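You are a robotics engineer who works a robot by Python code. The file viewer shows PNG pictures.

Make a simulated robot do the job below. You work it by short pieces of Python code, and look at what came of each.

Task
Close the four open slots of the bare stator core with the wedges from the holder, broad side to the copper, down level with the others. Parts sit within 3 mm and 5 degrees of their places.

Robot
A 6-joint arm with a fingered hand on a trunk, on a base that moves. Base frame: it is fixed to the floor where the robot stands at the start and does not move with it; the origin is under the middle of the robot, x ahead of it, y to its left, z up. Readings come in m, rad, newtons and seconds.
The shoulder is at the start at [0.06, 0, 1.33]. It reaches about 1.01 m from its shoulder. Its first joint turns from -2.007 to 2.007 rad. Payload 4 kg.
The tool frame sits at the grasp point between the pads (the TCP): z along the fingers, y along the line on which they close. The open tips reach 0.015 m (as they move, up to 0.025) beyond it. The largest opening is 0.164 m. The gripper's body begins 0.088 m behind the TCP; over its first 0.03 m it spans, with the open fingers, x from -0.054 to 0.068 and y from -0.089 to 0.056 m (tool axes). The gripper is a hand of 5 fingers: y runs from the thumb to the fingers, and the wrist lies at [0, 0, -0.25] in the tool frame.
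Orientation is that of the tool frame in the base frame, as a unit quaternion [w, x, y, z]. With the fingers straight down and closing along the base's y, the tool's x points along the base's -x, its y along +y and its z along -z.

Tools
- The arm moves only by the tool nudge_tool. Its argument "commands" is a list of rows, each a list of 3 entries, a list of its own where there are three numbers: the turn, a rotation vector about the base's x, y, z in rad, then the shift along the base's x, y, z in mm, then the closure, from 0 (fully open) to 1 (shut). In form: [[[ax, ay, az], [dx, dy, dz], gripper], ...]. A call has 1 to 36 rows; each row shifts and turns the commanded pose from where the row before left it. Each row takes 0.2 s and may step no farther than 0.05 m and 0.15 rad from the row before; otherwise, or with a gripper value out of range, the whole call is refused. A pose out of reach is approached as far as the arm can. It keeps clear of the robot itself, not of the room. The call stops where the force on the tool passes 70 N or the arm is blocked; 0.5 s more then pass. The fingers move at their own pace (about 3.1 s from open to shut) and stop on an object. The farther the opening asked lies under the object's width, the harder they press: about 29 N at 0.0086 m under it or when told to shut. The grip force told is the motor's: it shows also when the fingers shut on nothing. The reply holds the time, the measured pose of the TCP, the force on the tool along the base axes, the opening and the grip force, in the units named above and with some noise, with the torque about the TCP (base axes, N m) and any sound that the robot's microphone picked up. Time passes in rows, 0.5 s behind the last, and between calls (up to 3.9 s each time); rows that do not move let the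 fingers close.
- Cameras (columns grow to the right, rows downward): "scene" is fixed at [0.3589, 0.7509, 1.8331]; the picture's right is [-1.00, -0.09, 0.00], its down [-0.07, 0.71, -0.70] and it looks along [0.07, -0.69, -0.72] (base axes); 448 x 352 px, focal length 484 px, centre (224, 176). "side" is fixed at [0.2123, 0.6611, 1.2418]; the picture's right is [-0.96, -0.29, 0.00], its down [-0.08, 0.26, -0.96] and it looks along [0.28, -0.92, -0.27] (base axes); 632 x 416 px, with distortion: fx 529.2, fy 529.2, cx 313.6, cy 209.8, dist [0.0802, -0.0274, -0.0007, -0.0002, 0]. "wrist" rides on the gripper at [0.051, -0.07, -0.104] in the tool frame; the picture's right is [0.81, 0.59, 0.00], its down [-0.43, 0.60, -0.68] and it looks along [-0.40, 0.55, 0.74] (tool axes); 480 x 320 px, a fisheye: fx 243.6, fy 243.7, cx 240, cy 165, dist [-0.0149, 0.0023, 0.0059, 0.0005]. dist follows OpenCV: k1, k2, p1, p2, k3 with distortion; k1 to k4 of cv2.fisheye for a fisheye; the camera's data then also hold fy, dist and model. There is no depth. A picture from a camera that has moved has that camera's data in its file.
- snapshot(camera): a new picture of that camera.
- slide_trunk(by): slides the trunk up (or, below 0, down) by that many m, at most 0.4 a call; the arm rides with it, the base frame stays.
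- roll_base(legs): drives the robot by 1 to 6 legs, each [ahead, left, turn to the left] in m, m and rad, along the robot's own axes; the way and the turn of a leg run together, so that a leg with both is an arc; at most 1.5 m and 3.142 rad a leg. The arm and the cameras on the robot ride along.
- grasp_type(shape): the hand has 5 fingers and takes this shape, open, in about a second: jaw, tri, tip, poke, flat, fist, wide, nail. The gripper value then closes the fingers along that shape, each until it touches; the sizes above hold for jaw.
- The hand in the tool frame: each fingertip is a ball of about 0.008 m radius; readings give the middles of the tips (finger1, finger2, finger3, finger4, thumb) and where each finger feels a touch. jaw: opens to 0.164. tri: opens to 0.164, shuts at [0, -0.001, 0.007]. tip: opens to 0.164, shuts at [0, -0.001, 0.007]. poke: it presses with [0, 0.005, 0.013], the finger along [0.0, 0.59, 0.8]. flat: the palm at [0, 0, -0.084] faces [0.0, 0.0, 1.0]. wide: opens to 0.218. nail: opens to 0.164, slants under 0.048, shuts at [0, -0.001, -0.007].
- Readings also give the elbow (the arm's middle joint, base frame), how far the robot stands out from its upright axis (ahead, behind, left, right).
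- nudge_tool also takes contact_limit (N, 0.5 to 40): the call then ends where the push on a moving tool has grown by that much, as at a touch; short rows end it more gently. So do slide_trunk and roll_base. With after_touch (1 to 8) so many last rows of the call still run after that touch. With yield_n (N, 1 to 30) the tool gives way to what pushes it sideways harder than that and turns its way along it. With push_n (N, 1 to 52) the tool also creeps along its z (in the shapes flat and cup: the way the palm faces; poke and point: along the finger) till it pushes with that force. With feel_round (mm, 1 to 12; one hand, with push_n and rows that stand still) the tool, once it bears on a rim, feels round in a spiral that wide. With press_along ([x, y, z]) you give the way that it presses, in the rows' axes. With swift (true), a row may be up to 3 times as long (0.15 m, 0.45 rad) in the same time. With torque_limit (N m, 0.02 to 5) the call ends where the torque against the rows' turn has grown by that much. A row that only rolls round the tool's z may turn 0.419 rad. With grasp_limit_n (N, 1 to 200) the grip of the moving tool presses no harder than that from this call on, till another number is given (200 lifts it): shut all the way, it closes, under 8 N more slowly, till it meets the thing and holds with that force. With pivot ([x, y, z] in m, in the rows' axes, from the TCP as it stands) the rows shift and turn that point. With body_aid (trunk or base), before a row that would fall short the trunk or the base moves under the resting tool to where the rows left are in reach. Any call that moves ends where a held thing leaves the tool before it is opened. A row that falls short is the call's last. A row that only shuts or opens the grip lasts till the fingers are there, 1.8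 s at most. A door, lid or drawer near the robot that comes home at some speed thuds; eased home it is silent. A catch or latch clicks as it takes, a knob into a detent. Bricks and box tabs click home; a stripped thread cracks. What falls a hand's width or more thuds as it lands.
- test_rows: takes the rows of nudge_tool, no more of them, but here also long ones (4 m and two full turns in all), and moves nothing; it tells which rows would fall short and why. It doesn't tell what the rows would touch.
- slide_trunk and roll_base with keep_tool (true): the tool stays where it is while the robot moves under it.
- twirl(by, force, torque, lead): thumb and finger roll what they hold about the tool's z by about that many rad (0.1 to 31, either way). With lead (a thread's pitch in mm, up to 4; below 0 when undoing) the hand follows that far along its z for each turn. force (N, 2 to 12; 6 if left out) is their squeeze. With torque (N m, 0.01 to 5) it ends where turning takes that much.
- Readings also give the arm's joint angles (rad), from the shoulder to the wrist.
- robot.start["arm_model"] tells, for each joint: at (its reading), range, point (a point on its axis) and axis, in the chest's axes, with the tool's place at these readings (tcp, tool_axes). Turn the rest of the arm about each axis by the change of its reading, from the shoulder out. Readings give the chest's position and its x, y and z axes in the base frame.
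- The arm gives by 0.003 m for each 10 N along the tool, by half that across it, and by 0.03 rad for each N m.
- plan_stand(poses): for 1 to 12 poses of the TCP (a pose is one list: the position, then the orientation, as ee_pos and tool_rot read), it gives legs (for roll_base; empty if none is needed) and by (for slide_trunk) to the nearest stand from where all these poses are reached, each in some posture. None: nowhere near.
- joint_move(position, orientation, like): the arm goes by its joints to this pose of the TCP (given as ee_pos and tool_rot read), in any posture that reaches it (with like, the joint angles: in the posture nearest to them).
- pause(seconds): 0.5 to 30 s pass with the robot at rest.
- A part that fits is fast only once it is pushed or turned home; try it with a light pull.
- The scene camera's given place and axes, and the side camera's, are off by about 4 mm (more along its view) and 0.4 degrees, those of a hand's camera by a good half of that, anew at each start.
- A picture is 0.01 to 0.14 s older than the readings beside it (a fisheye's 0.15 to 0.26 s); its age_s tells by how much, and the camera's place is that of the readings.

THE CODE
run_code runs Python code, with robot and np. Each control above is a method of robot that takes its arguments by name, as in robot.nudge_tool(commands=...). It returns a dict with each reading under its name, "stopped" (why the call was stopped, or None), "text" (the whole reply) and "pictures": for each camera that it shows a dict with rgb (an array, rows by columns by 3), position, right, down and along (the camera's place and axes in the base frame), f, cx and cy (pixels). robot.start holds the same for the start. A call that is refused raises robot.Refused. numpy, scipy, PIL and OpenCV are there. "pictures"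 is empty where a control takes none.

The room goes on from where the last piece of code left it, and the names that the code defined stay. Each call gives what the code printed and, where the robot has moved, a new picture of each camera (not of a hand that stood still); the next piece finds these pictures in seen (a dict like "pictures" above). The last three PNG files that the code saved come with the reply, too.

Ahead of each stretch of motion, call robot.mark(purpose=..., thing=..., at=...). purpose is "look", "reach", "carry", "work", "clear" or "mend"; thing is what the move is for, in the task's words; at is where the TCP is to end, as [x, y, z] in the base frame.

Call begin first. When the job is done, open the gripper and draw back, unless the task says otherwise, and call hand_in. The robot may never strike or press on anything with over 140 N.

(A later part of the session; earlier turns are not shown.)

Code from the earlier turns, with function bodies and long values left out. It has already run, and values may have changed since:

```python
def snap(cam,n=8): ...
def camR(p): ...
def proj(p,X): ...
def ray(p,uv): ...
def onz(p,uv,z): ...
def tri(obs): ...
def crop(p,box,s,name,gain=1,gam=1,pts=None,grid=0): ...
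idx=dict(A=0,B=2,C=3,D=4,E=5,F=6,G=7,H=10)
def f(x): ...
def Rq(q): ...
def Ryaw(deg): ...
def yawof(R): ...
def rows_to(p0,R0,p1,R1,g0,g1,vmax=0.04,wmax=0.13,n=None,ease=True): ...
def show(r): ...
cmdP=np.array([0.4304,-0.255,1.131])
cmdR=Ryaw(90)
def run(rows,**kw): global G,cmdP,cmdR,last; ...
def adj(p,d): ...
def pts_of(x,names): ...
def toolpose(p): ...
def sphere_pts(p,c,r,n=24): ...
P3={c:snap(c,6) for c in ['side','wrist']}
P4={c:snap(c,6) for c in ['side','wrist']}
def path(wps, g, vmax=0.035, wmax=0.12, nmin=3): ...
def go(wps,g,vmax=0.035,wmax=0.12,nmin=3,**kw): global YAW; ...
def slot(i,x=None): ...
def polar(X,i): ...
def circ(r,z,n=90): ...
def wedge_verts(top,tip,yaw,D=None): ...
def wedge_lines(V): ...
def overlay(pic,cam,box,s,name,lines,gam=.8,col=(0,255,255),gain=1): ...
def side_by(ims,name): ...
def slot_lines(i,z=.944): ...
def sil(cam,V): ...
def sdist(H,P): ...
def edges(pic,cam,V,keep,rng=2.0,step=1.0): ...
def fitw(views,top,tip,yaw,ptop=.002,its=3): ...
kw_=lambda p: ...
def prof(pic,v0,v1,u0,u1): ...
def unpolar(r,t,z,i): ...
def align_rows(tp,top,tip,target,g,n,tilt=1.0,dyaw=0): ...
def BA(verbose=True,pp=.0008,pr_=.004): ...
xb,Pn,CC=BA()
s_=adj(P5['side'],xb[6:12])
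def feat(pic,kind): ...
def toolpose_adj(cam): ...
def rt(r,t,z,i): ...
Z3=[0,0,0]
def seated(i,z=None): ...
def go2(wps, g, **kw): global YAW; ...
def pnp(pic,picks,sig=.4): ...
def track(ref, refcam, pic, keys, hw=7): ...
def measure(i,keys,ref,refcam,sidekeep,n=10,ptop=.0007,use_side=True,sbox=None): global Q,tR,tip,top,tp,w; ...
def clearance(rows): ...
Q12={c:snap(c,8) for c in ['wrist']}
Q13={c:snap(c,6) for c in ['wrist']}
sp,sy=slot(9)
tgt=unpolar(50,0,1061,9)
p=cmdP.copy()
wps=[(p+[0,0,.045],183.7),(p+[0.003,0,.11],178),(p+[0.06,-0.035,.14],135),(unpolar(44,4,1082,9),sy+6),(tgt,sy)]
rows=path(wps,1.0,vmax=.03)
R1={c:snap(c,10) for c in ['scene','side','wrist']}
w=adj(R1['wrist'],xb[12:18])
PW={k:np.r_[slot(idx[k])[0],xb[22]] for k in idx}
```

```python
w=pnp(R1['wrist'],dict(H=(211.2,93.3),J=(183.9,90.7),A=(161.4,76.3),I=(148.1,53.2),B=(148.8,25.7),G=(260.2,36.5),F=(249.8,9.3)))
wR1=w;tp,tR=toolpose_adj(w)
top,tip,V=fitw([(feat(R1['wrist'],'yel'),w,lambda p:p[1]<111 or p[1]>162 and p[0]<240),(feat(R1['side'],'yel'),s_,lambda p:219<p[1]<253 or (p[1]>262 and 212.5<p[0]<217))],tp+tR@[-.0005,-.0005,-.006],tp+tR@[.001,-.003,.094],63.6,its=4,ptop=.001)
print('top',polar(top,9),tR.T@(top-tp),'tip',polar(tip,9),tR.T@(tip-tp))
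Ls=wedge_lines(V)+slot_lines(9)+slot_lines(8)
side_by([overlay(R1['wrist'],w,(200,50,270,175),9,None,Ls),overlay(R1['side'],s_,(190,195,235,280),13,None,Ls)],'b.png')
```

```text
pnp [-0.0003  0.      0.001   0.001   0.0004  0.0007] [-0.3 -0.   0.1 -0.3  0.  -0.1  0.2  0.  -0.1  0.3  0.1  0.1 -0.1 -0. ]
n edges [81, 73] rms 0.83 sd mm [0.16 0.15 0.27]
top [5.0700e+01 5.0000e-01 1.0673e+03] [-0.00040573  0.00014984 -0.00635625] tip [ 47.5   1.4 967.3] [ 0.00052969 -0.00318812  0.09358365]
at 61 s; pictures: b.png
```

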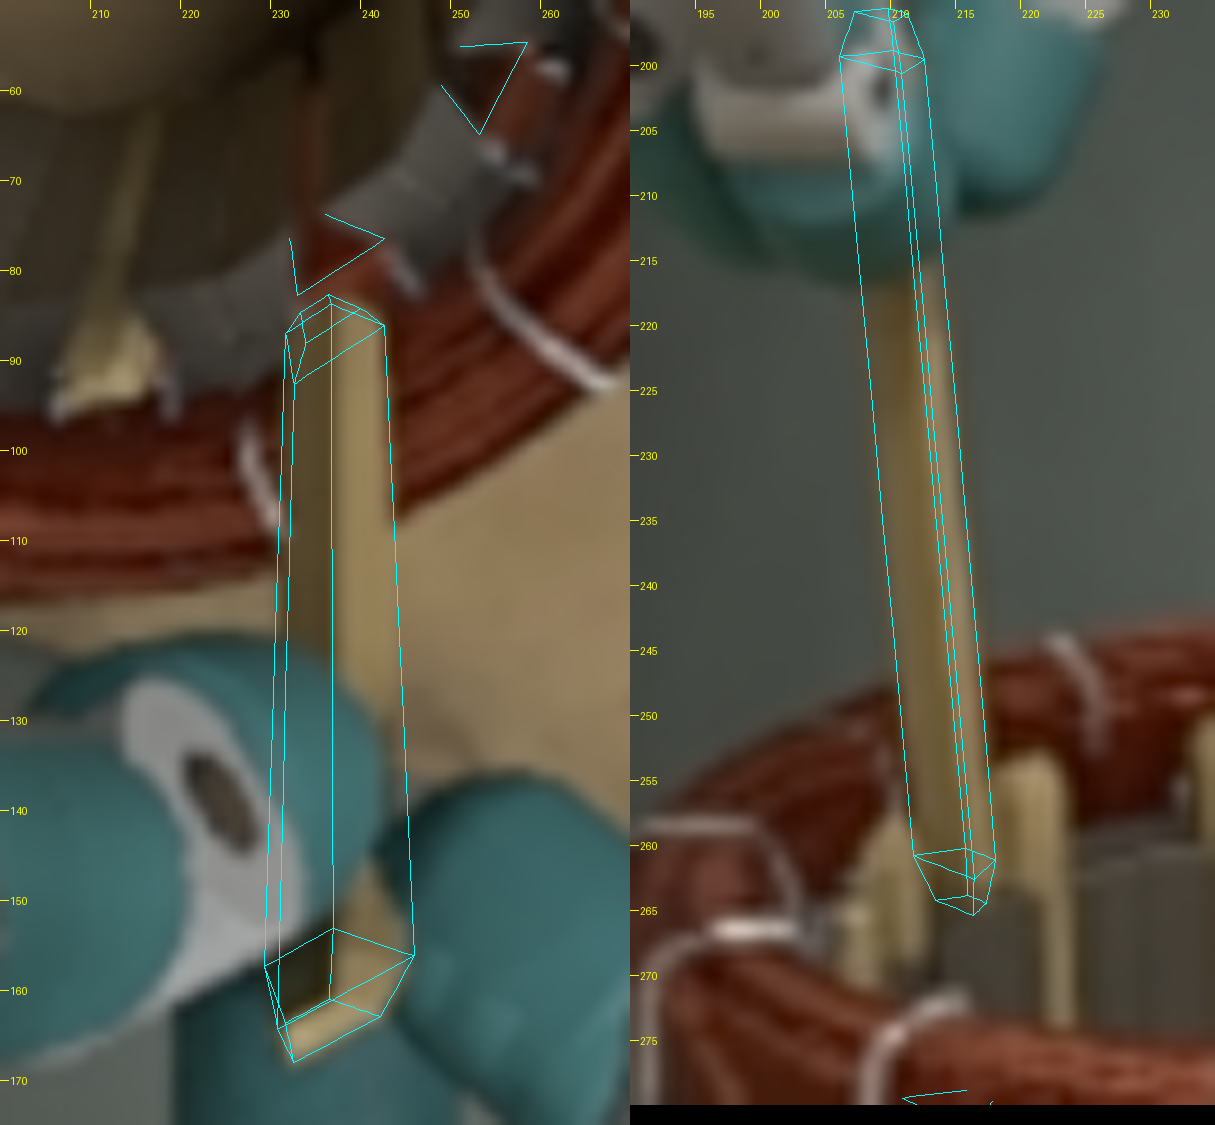

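```python
top=unpolar(50.5,.6,1068,9);tip=unpolar(47.3,1.5,968,9)
topT=tR.T@(top-tp);tipT=tR.T@(tip-tp)
r=run(align_rows(tp,top,tip,unpolar(49.7,0,947,9),1.0,4,tilt=.7),contact_limit=2.5)
measure(9,'HJAIBGF',R1['wrist'],wR1,lambda p:232<p[1]<253 or (263<p[1]<270 and p[0]>216),ptop=.0006)
```

```text
rv deg [ 0.99 -0.89  0.  ] shift [  1.   -0.1 -20.9]
t: 62.7
ee_pos: [0.5487, 0.0319, 1.0415]
tool_rot: [0.005, 0.23, 0.973, 0.007]
force: [-1.0, 0.6, 0.5]
torque: [0.02, 0.02, 0.04]
grip_width: 0.0023
grasp_force: 7.7
fingertips: [[0.095, -0.0309, 0.0036], [0.0066, 0.0082, 0.0056], [-0.0059, 0.008, 0.0083], [-0.0889, -0.0294, 0.0046], [-0.0003, -0.0074, 0.0061]]
touch: [-, [0.0037, 0.005, 0.0065], [-0.0029, 0.0042, 0.0076], -, [-0.0006, -0.0009, 0.0054]]
joint angles: [-0.059, 0.578, 0.0, 1.967, 0.021, 0.583, -1.066]
joints allow a turn about the tool's z of: [4.014, -1.92]
cmd [0.551  0.0323 1.0401] yaw cmd/meas 63.56 63.4
['H', 'J', 'A', 'I', 'B', 'G']
pnp [-0.0001 -0.0002  0.0004  0.0012  0.0011 -0.002 ] [-0.2 -0.  -0.1  0.1  0.   0.7  0.2 -0.5  0.2 -0.1 -0.2 -0. ]
n edges [103, 49] rms 0.6 sd mm [0.14 0.11 0.23]
top [ 4.9500e+01 -9.0000e-01  1.0468e+03] [-0.00090291  0.00070538 -0.00603086] tip [4.580e+01 6.000e-01 9.469e+02] [ 0.00130936 -0.00462108  0.09380268]
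at 63 s; pictures: scene, wrist, side, b.png, a.png
```

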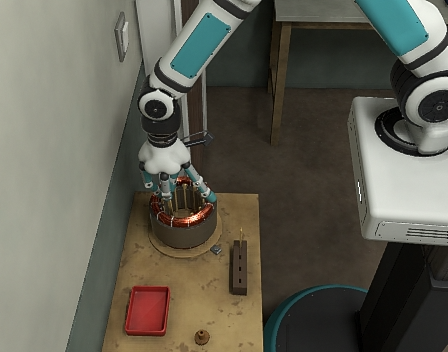

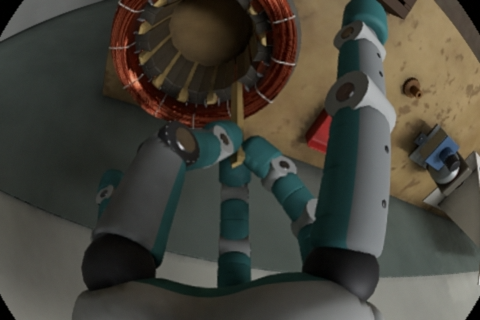

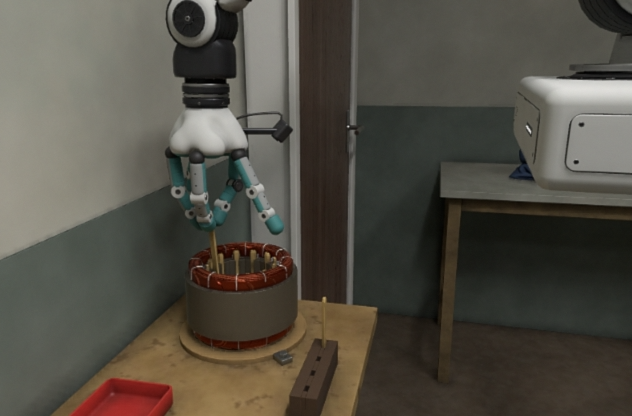

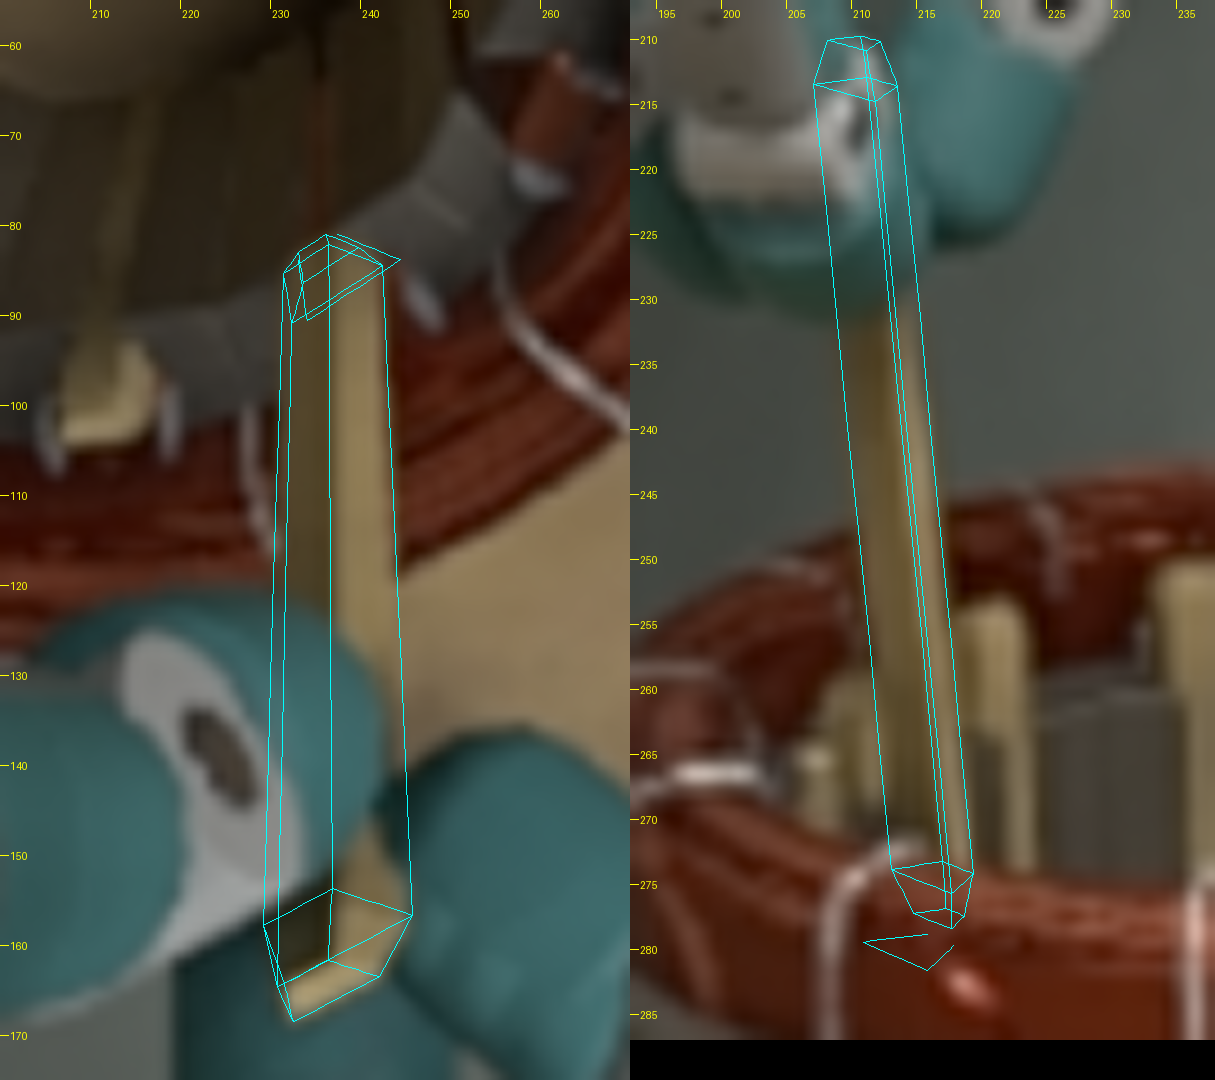

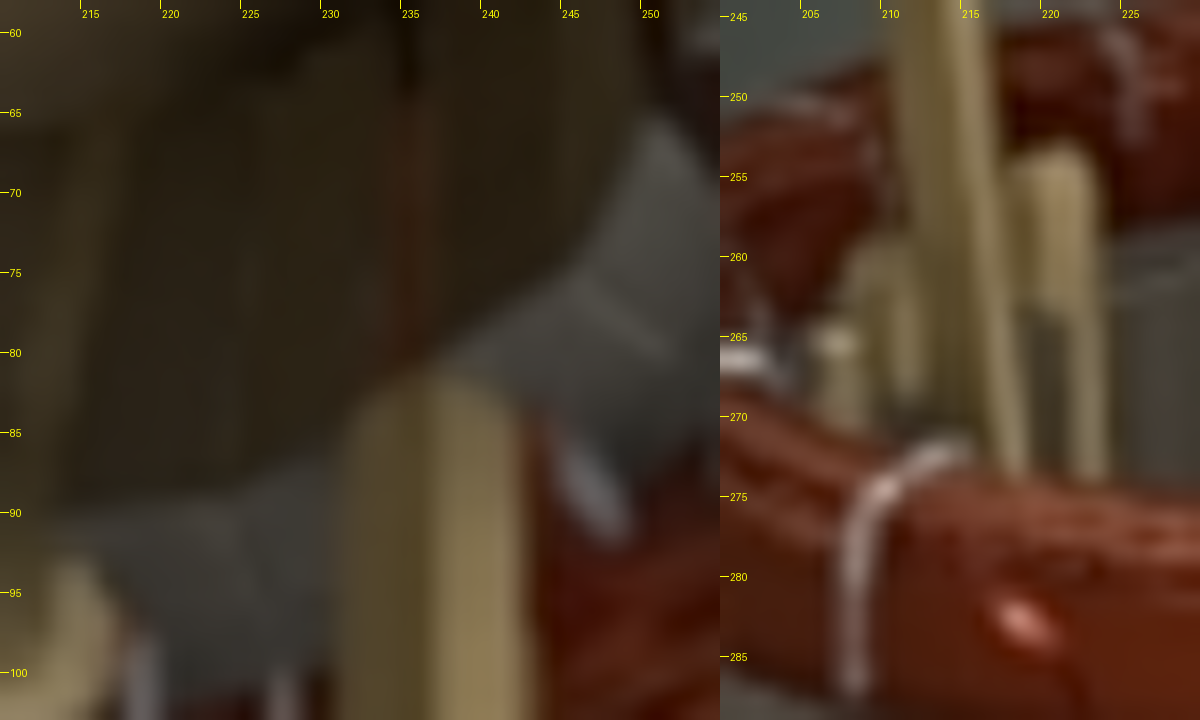

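```python
topT=tR.T@(top-tp);tipT=tR.T@(tip-tp)
r=run([[Z3,rt(2.05,-.3,-.3,9),1.0]]*2,contact_limit=2.5)
measure(9,'HJAIBGF',R1['wrist'],wR1,lambda p:234<p[1]<253 or (263<p[1]<270 and p[0]>215),ptop=.0006)
```

```text
t: 63.6
ee_pos: [0.551, 0.0358, 1.0404]
tool_rot: [0.005, 0.229, 0.973, 0.007]
force: [0.0, 0.2, -0.2]
torque: [-0.02, -0.04, 0.01]
grip_width: 0.0027
grasp_force: 7.7
fingertips: [[0.095, -0.0309, 0.0036], [0.0066, 0.0082, 0.0056], [-0.0059, 0.008, 0.0083], [-0.0889, -0.0294, 0.0046], [-0.0002, -0.0075, 0.0046]]
touch: [-, [0.0031, 0.0045, 0.0062], [-0.0027, 0.0047, 0.0081], -, [-0.0002, -0.0007, 0.0072]]
joint angles: [-0.066, 0.581, 0.0, 1.958, 0.019, 0.586, -1.058]
joints allow a turn about the tool's z of: [4.014, -1.92]
cmd [0.5534 0.0357 1.0395] yaw cmd/meas 63.56 63.52
['H', 'J', 'A', 'I', 'B', 'G']
pnp [-0.0006 -0.0003 -0.0002 -0.0018  0.0035  0.001 ] [ 0.4 -0.5 -0.1  0.2  0.1  0.2 -0.1 -0.1  0.  -0.3 -0.3  0.2]
n edges [92, 45] rms 0.66 sd mm [0.16 0.12 0.24]
top [ 5.4500e+01 -6.0000e-01  1.0472e+03] [-0.00035374  0.00016235 -0.00682393] tip [5.000e+01 5.000e-01 9.473e+02] [ 0.00160979 -0.0055933   0.09299099]
at 64 s; pictures: scene, wrist, side, b.png, a.png
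```

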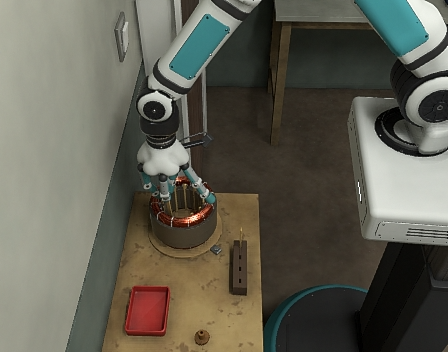

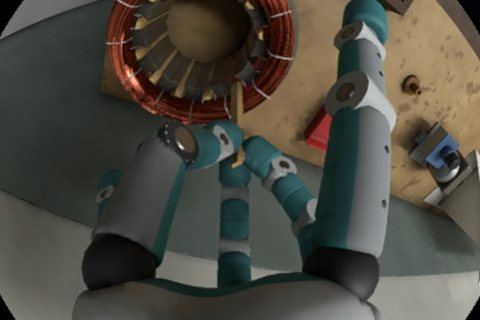

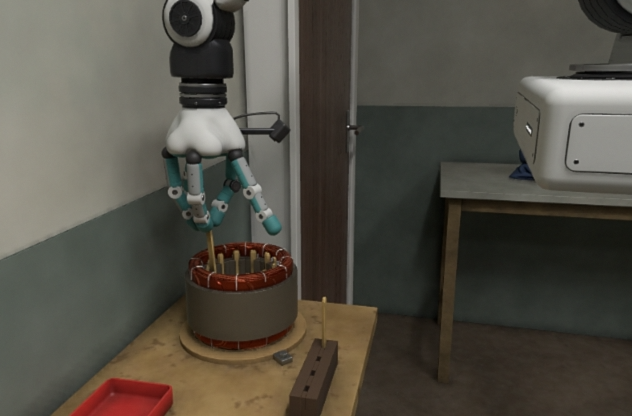

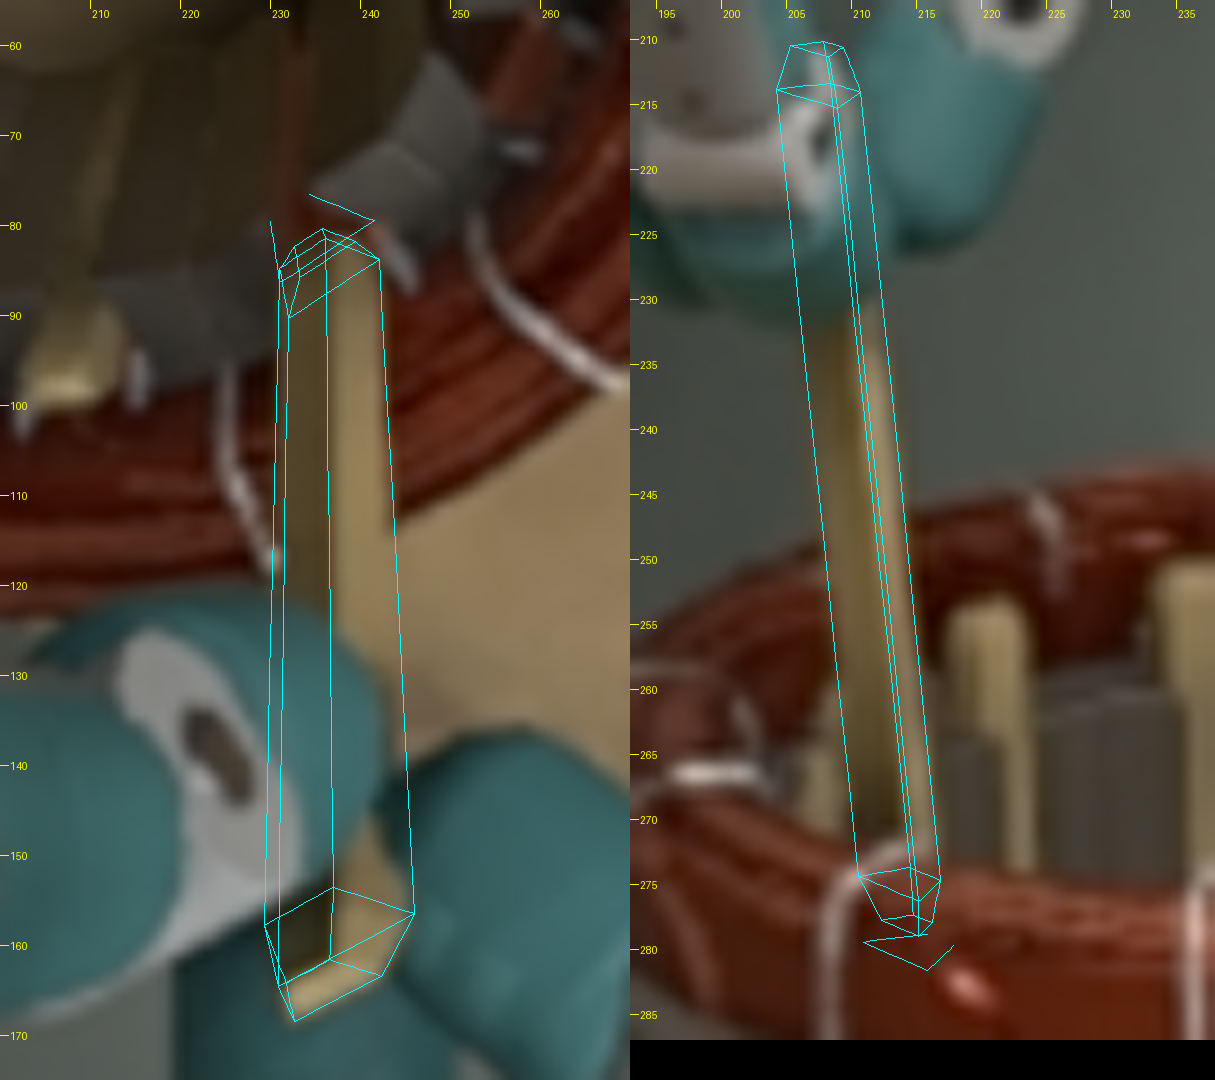

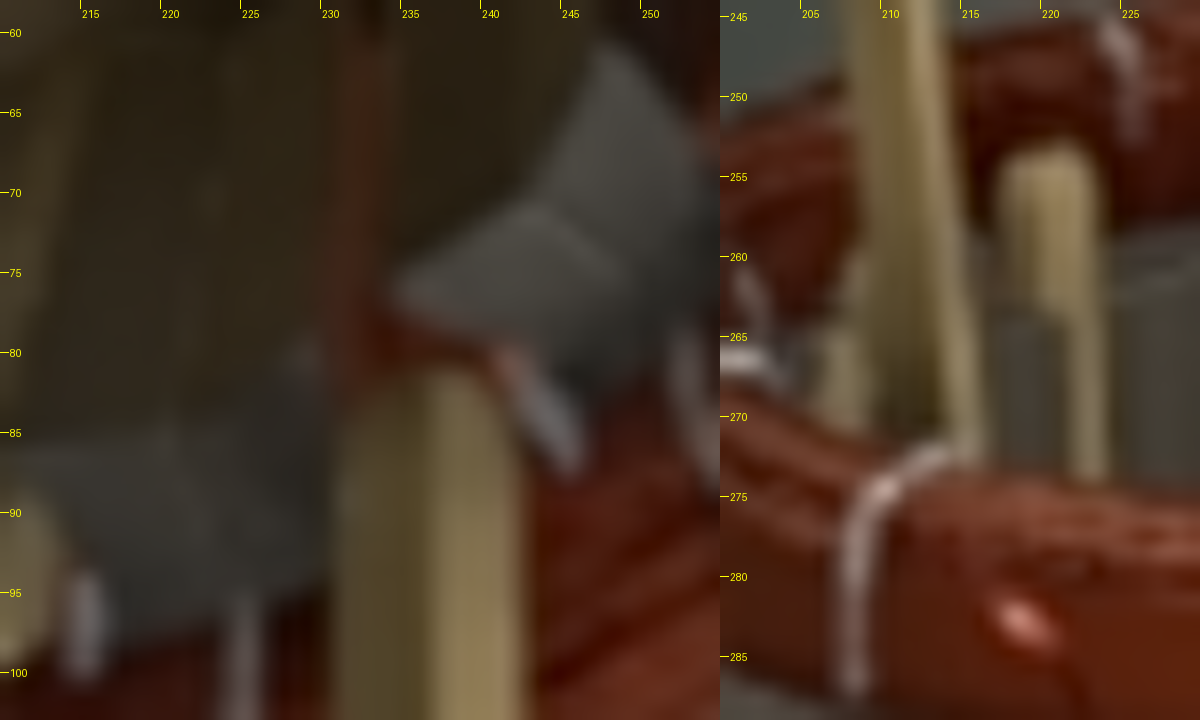

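```python
topT=tR.T@(top-tp);tipT=tR.T@(tip-tp)
robot.mark(purpose="work",thing="third wedge into the open slot",at=[0.551,0.032,0.985])
r=run([[Z3,rt(-.1,-.5,-1,9),1.0]]+[[Z3,[0,0,-1.8],1.0]]*4,contact_limit=2.5)
measure(9,'HJAIBGF',R1['wrist'],wR1,lambda p:240<p[1]<253 or (263<p[1]<270 and p[0]>214),ptop=.0006)
```

```text
t: 65.1
ee_pos: [0.5517, 0.0357, 1.0318]
tool_rot: [0.005, 0.229, 0.973, 0.007]
force: [0.8, -0.1, -0.5]
torque: [0.01, -0.03, 0.02]
grip_width: 0.0033
grasp_force: 8.3
fingertips: [[0.095, -0.0309, 0.0036], [0.0066, 0.0082, 0.0056], [-0.0059, 0.008, 0.0083], [-0.0889, -0.0294, 0.0046], [-0.0002, -0.0075, 0.0046]]
touch: [-, [0.0022, 0.004, 0.0059], [-0.0033, 0.0045, 0.007], -, [-0.0011, -0.0027, 0.0067]]
joint angles: [-0.066, 0.602, 0.0, 1.955, 0.021, 0.569, -1.059]
joints allow a turn about the tool's z of: [4.014, -1.92]
cmd [0.5538 0.0354 1.0313] yaw cmd/meas 63.56 63.52
['H', 'J', 'A', 'I', 'B', 'G']
pnp [-0.0001 -0.0006 -0.     -0.0015  0.0015 -0.0009] [ 0.5 -0.3 -0.1  0.3 -0.1  0.5 -0.  -0.4  0.2 -0.3 -0.5  0.1]
n edges [95, 33] rms 0.52 sd mm [0.18 0.13 0.23]
top [ 5.3600e+01 -1.0000e+00  1.0382e+03] [-0.00037775  0.00010865 -0.00676002] tip [ 5.030e+01 -7.000e-01  9.383e+02] [ 0.00070166 -0.00463006  0.0931218 ]
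at 65 s; pictures: scene, wrist, side, b.png, a.png
```

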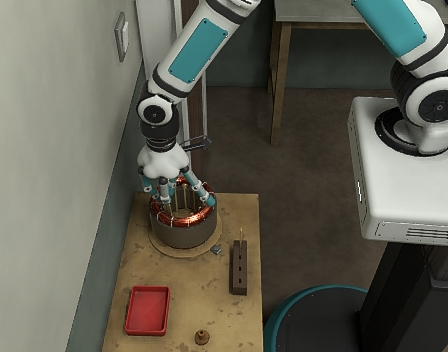

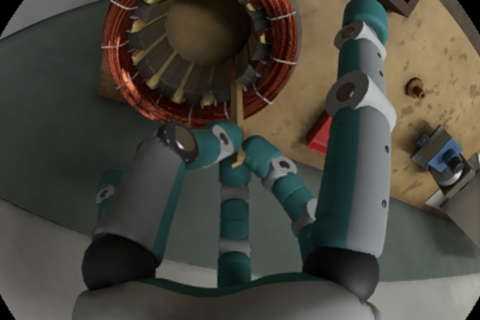

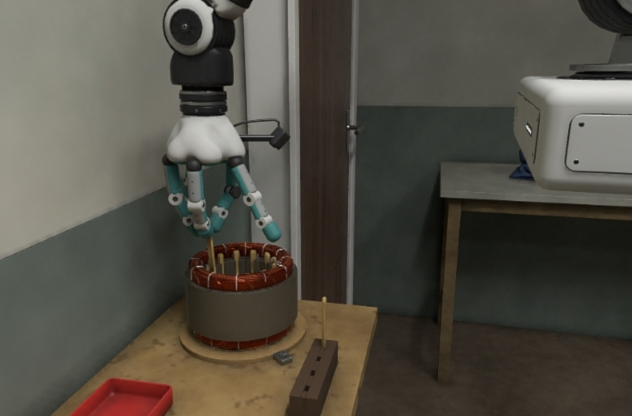

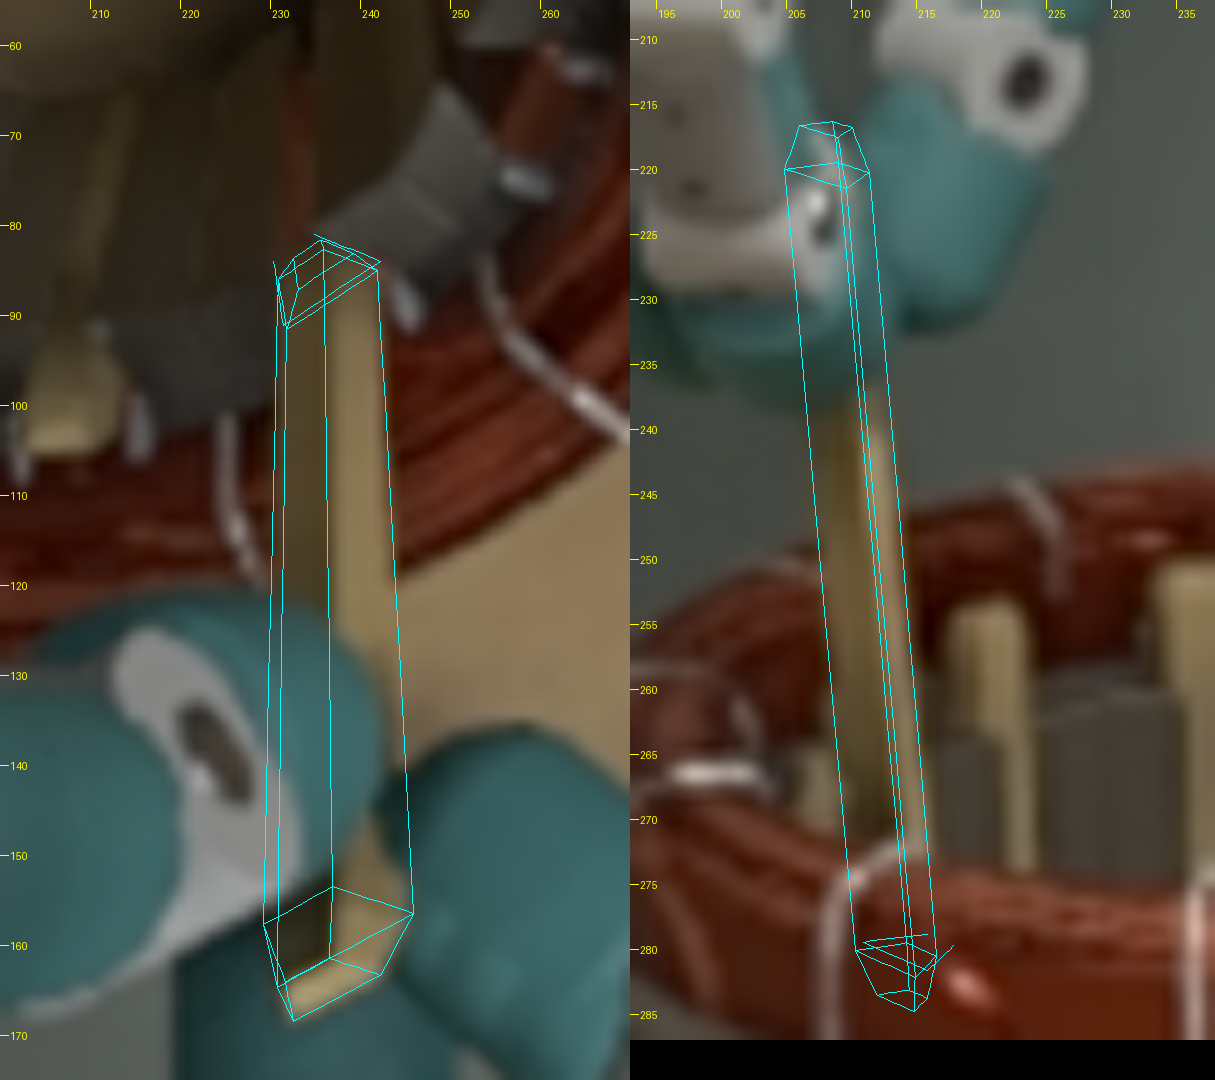

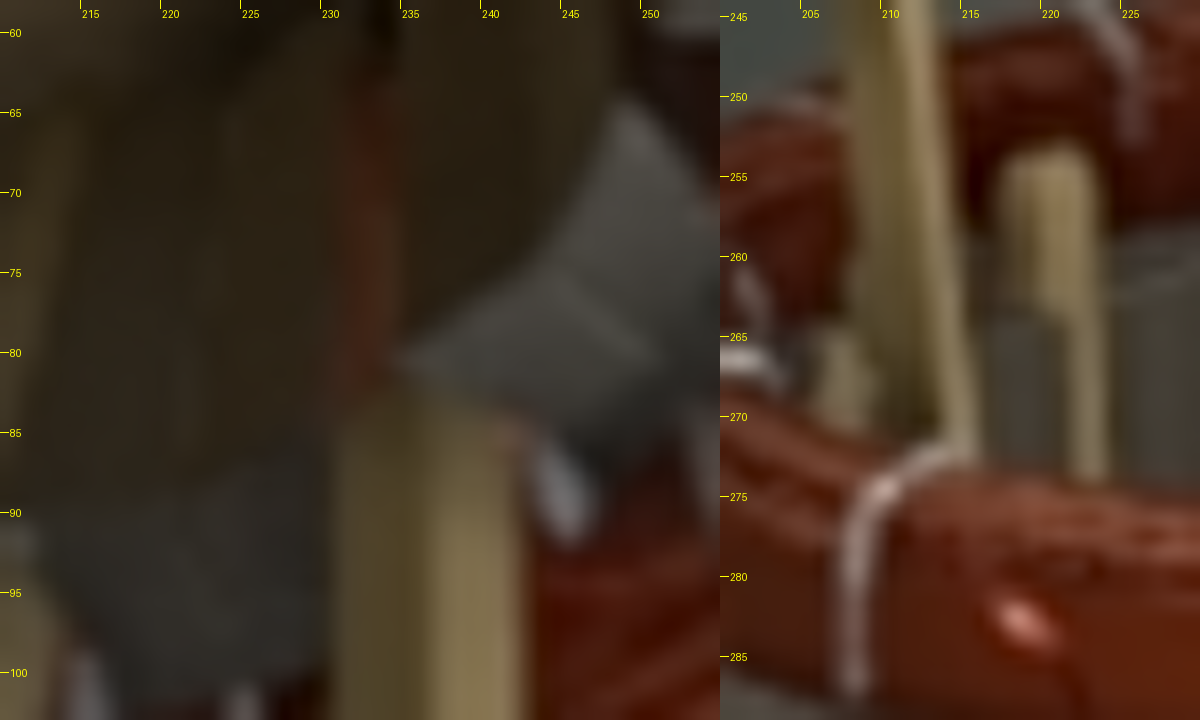

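```python
r=run([[rt(0,-.005,0,9),rt(-.6,.1,-3,9),1.0]]*5+[[Z3,rt(-.08,.02,-4.5,9),1.0]]*7,contact_limit=4)
if not r['stopped']:
    robot.mark(purpose="clear",thing="third wedge in the slot",at=cmdP.tolist())
    r=run([[Z3,Z3,.93]]*2)
R5={c:snap(c,6) for c in ['side','wrist']}
w=adj(R5['wrist'],xb[12:18])
side_by([overlay(R5['wrist'],w,(190,62,290,187),7,None,sum([seated(i)[:6] for i in (9,11,10)],[]),gam=.6),crop(R5['side'],(182,210,252,290),10,None,gam=.8,grid=5)],'a.png')
```

```text
t: 67.7
ee_pos: [0.5501, 0.0337, 1.0025]
tool_rot: [0.007, 0.23, 0.973, 0.022]
force: [-0.2, 0.0, -1.3]
torque: [-0.03, -0.01, 0.0]
grip_width: 0.0025
grasp_force: 8.2
fingertips: [[0.0961, -0.0317, 0.0035], [0.0066, 0.0082, 0.0056], [-0.0059, 0.008, 0.0083], [-0.0889, -0.0294, 0.0046], [0.0001, -0.0068, 0.0066]]
touch: [-, [0.0032, 0.0041, 0.0061], [-0.003, 0.0045, 0.0074], -, [-0.0005, -0.002, 0.0059]]
joint angles: [-0.045, 0.66, 0.0, 1.96, 0.084, 0.496, -1.136]
joints allow a turn about the tool's z of: [4.014, -1.745]
stopped in row 10: the force on the tool changed by as much as was asked; the commanded pose now lies on the row's line, as far along as the tool got
STOPPED stopped in row 10: the force on the tool changed by as much as was asked; the commanded pose now lies on the row's line, as far along as the tool got
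cmd [0.5516 0.0325 0.9848] yaw cmd/meas 63.56 63.41
at 68 s; pictures: scene, wrist, side, a.png
```

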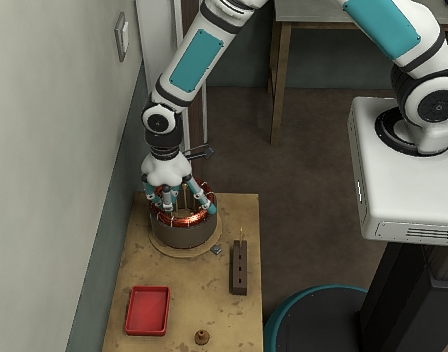

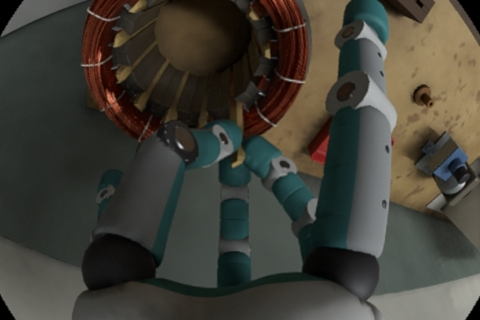

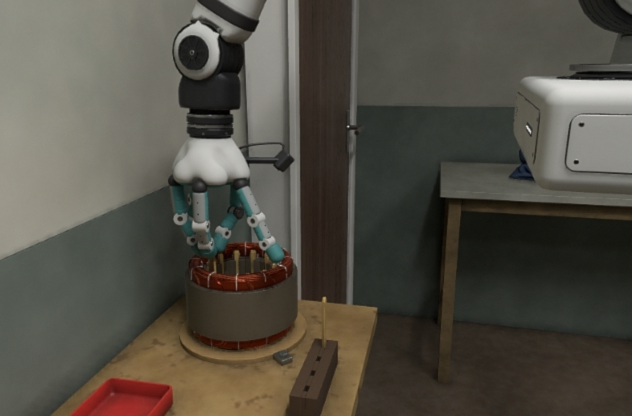

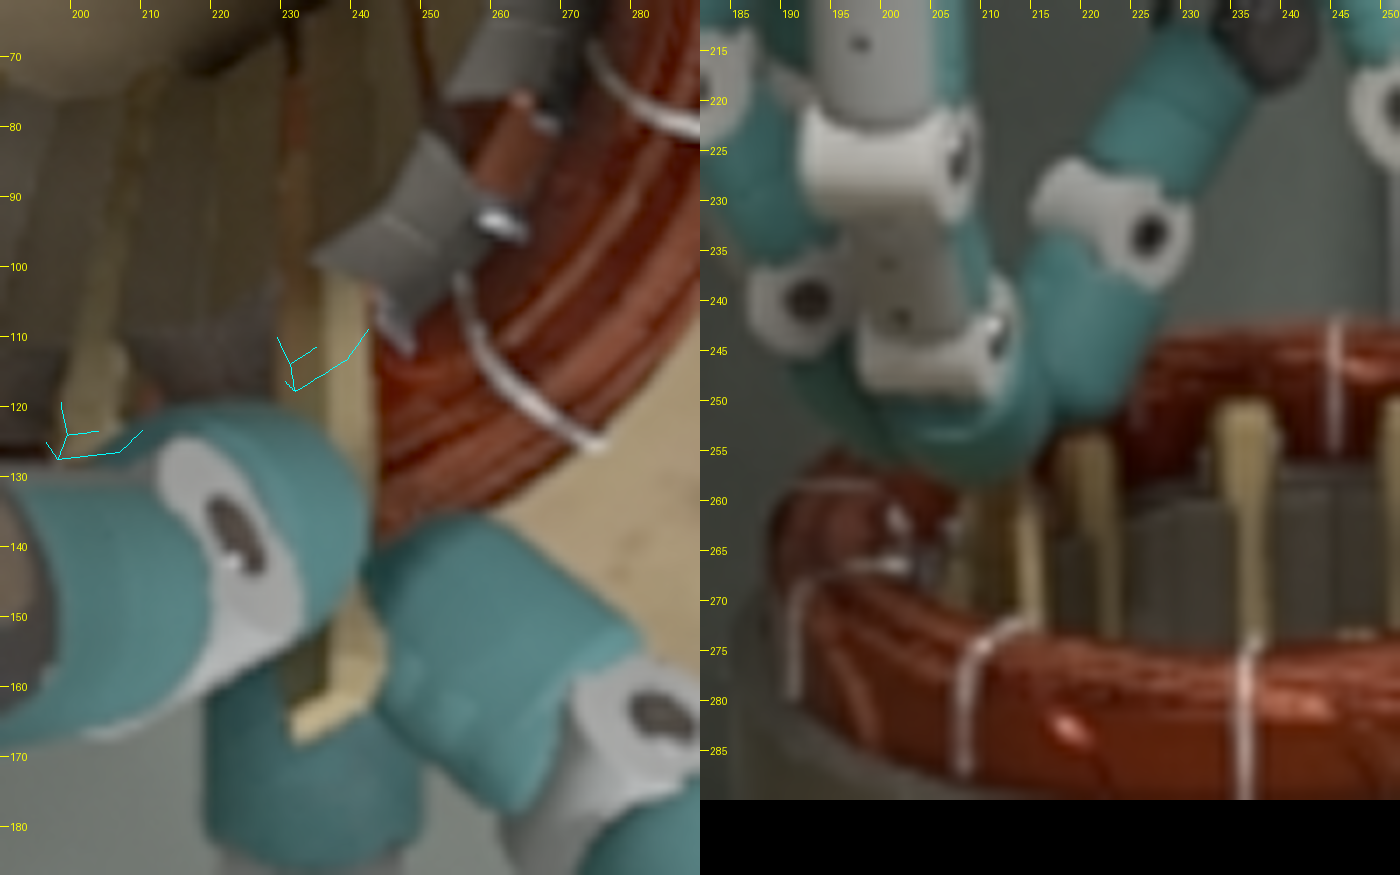

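```python
cmdP=np.array([0.5517,0.0328,1.0015])
R6={c:snap(c,10) for c in ['side','wrist']}
w=adj(R6['wrist'],xb[12:18])
crop(R6['wrist'],(100,0,290,175),6,'a.png',gam=.6,grid=10,pts=proj(w,list(PW.values())))
print({k:proj(w,PW[k]).round(1) for k in idx})
tp,tR=toolpose(R6['wrist']);print(polar(tp+tR@topT,9),polar(tp+tR@tipT,9))
side_by([crop(R6['wrist'],(215,50,260,125),14,None,gam=.55,grid=5),overlay(R6['side'],s_,(190,235,235,280),14,None,wedge_lines(wedge_verts(unpolar(49.7,0,1008,9),unpolar(49.7,0,908,9),63.6)))],'b.png')
```

```text
{'A': array([[138.4, 105.9]]), 'B': array([[116.4,  42.7]]), 'C': array([[134.3,   8.7]]), 'D': array([[171.7, -12.1]]), 'E': array([[216.9,  -9.4]]), 'F': array([[252.5,  16.5]]), 'G': array([[266.6,  53.8]]), 'H': array([[202.2, 125.6]]), 'I': array([[119.2,  77.9]]), 'J': array([[168.1, 122.5]])}
[5.0000e+01 2.0000e-01 1.0095e+03] [ 49.1   1.7 909.5]
at 68 s; pictures: a.png, b.png
```

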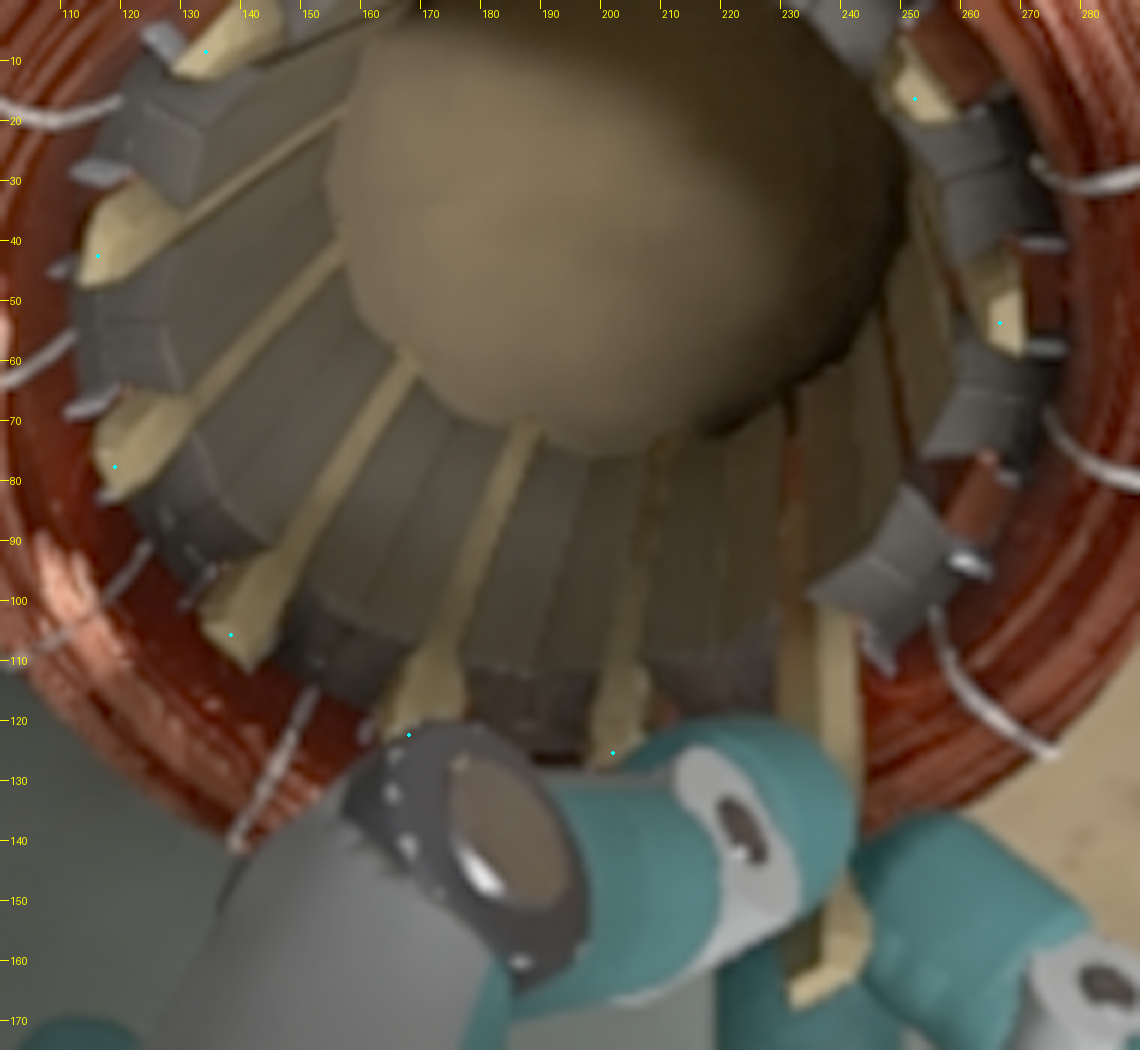

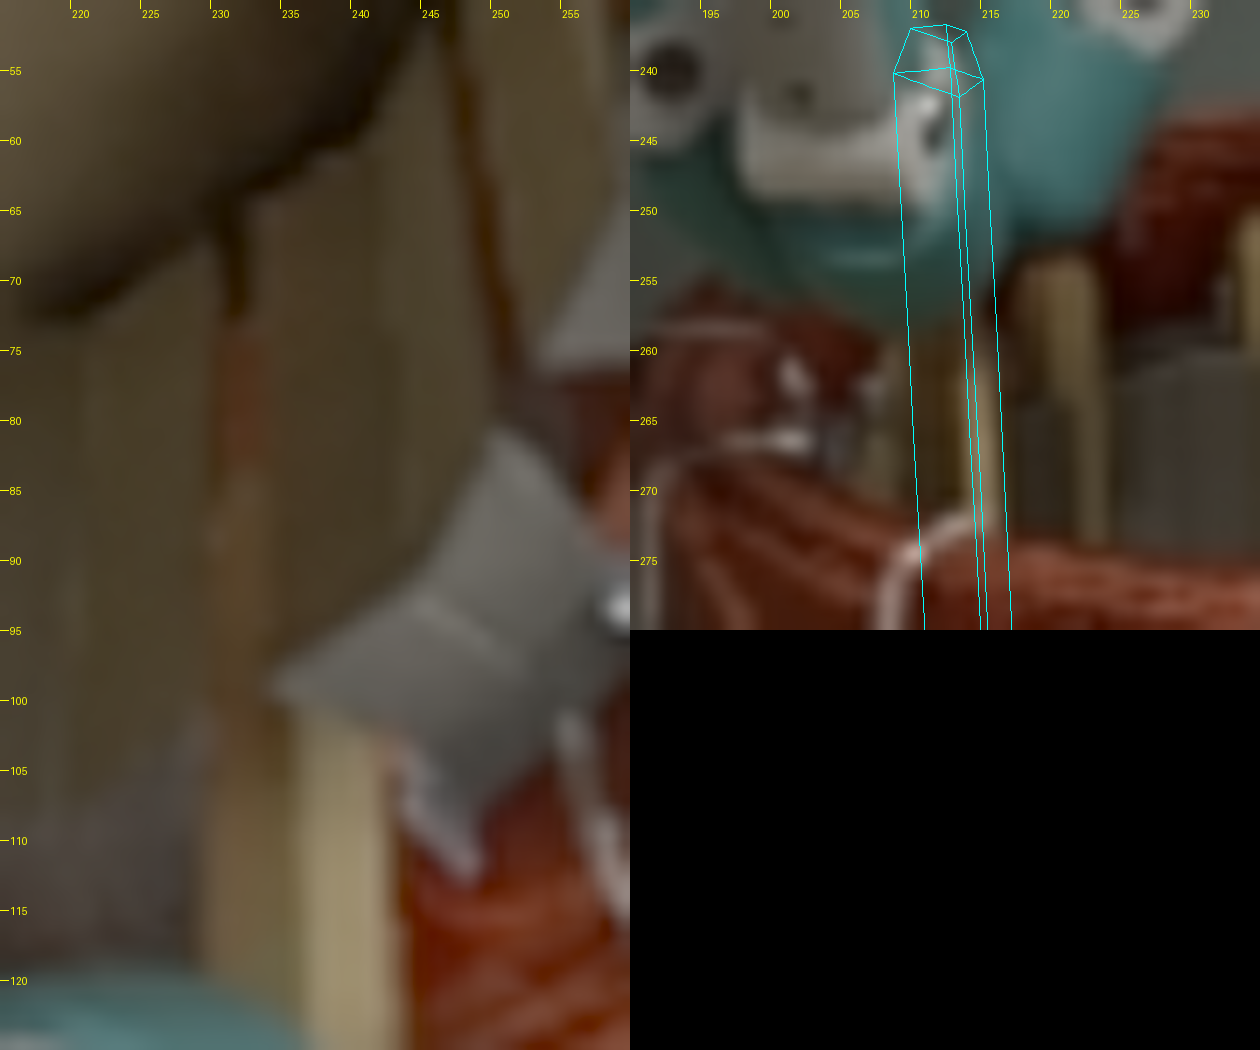

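```python
robot.mark(purpose="work",thing="third wedge into the open slot",at=[0.551,0.032,0.985])
r=run([[Z3,rt(-.8,0,-1,9),1.0],[Z3,rt(-.4,0,-2,9),1.0]]+[[Z3,rt(0,0,-3.4,9),1.0]]*4+[[Z3,Z3,1.0]]*2,contact_limit=7)
R7={c:snap(c,6) for c in ['side','wrist']}
side_by([crop(R7['wrist'],(190,62,290,187),7,None,gam=.6,grid=10),crop(R7['side'],(182,210,252,290),10,None,gam=.8,grid=5)],'a.png')
```

```text
t: 69.8
ee_pos: [0.5501, 0.0324, 0.9883]
tool_rot: [0.007, 0.23, 0.973, 0.022]
force: [-2.6, 0.4, 2.9]
mean force: [-1.6, 0.94, 2.69]
torque: [0.02, 0.0, -0.02]
grip_width: 0.001
grasp_force: 8.0
fingertips: [[0.0963, -0.0316, 0.0033], [0.0066, 0.0082, 0.0056], [-0.0059, 0.008, 0.0083], [-0.0889, -0.0294, 0.0046], [0.0001, -0.0068, 0.0066]]
touch: [-, [0.0042, 0.0048, 0.0068], [-0.0034, 0.0043, 0.0082], -, [0.0, -0.001, 0.0062]]
joint angles: [-0.044, 0.696, 0.0, 1.951, 0.091, 0.468, -1.145]
joints allow a turn about the tool's z of: [4.014, -1.745]
cmd [0.5512 0.0317 0.9849] yaw cmd/meas 63.56 63.41
at 70 s; pictures: scene, wrist, side, a.png
```

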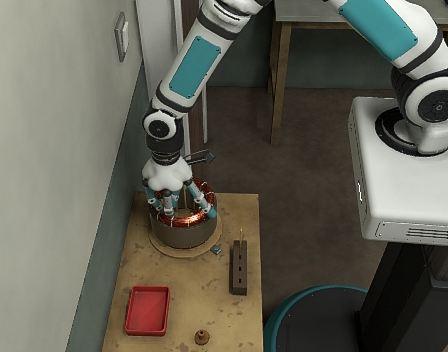

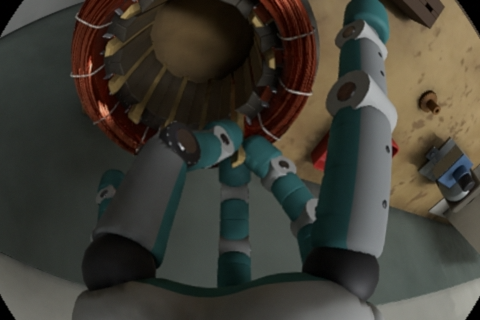

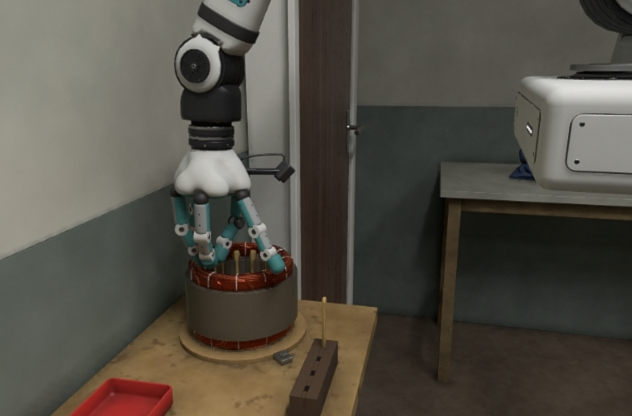

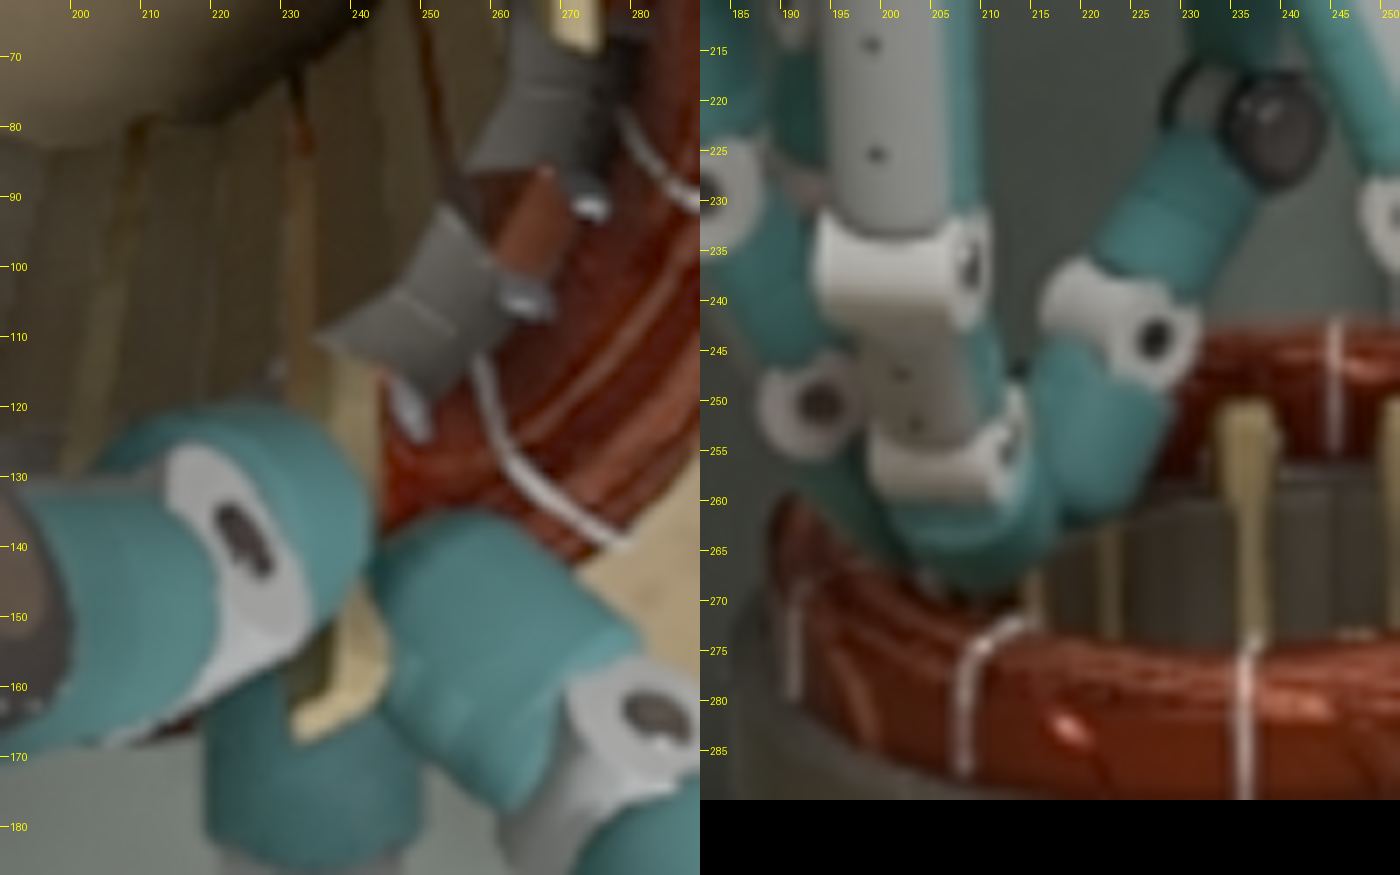

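```python
robot.mark(purpose="clear",thing="third wedge in the slot",at=cmdP.tolist())
r=run([[Z3,Z3,.93]]*2)
R8={c:snap(c,6) for c in ['side','wrist']}
w=adj(R8['wrist'],xb[12:18])
side_by([overlay(R8['wrist'],w,(190,52,290,187),7,None,sum([seated(i)[:6] for i in (9,7,10)],[]),gam=.6),crop(R8['side'],(182,210,252,290),10,None,gam=.8,grid=5)],'a.png')
```

```text
t: 71.5
ee_pos: [0.5496, 0.0317, 0.9859]
tool_rot: [0.007, 0.23, 0.973, 0.022]
force: [-0.7, 0.0, -0.6]
mean force: [-0.41, 0.2, 0.48]
torque: [-0.01, 0.04, -0.01]
grip_width: 0.0123
grasp_force: 0.1
fingertips: [[0.1071, -0.0343, -0.0057], [0.0076, 0.0114, 0.0078], [-0.0084, 0.0125, 0.0071], [-0.1107, -0.0361, -0.0078], [-0.0003, -0.0131, 0.006]]
joint angles: [-0.044, 0.698, 0.0, 1.951, 0.089, 0.466, -1.145]
joints allow a turn about the tool's z of: [4.014, -1.745]
cmd [0.5512 0.0317 0.9849] yaw cmd/meas 63.56 63.41
at 71 s; pictures: scene, wrist, side, a.png
```

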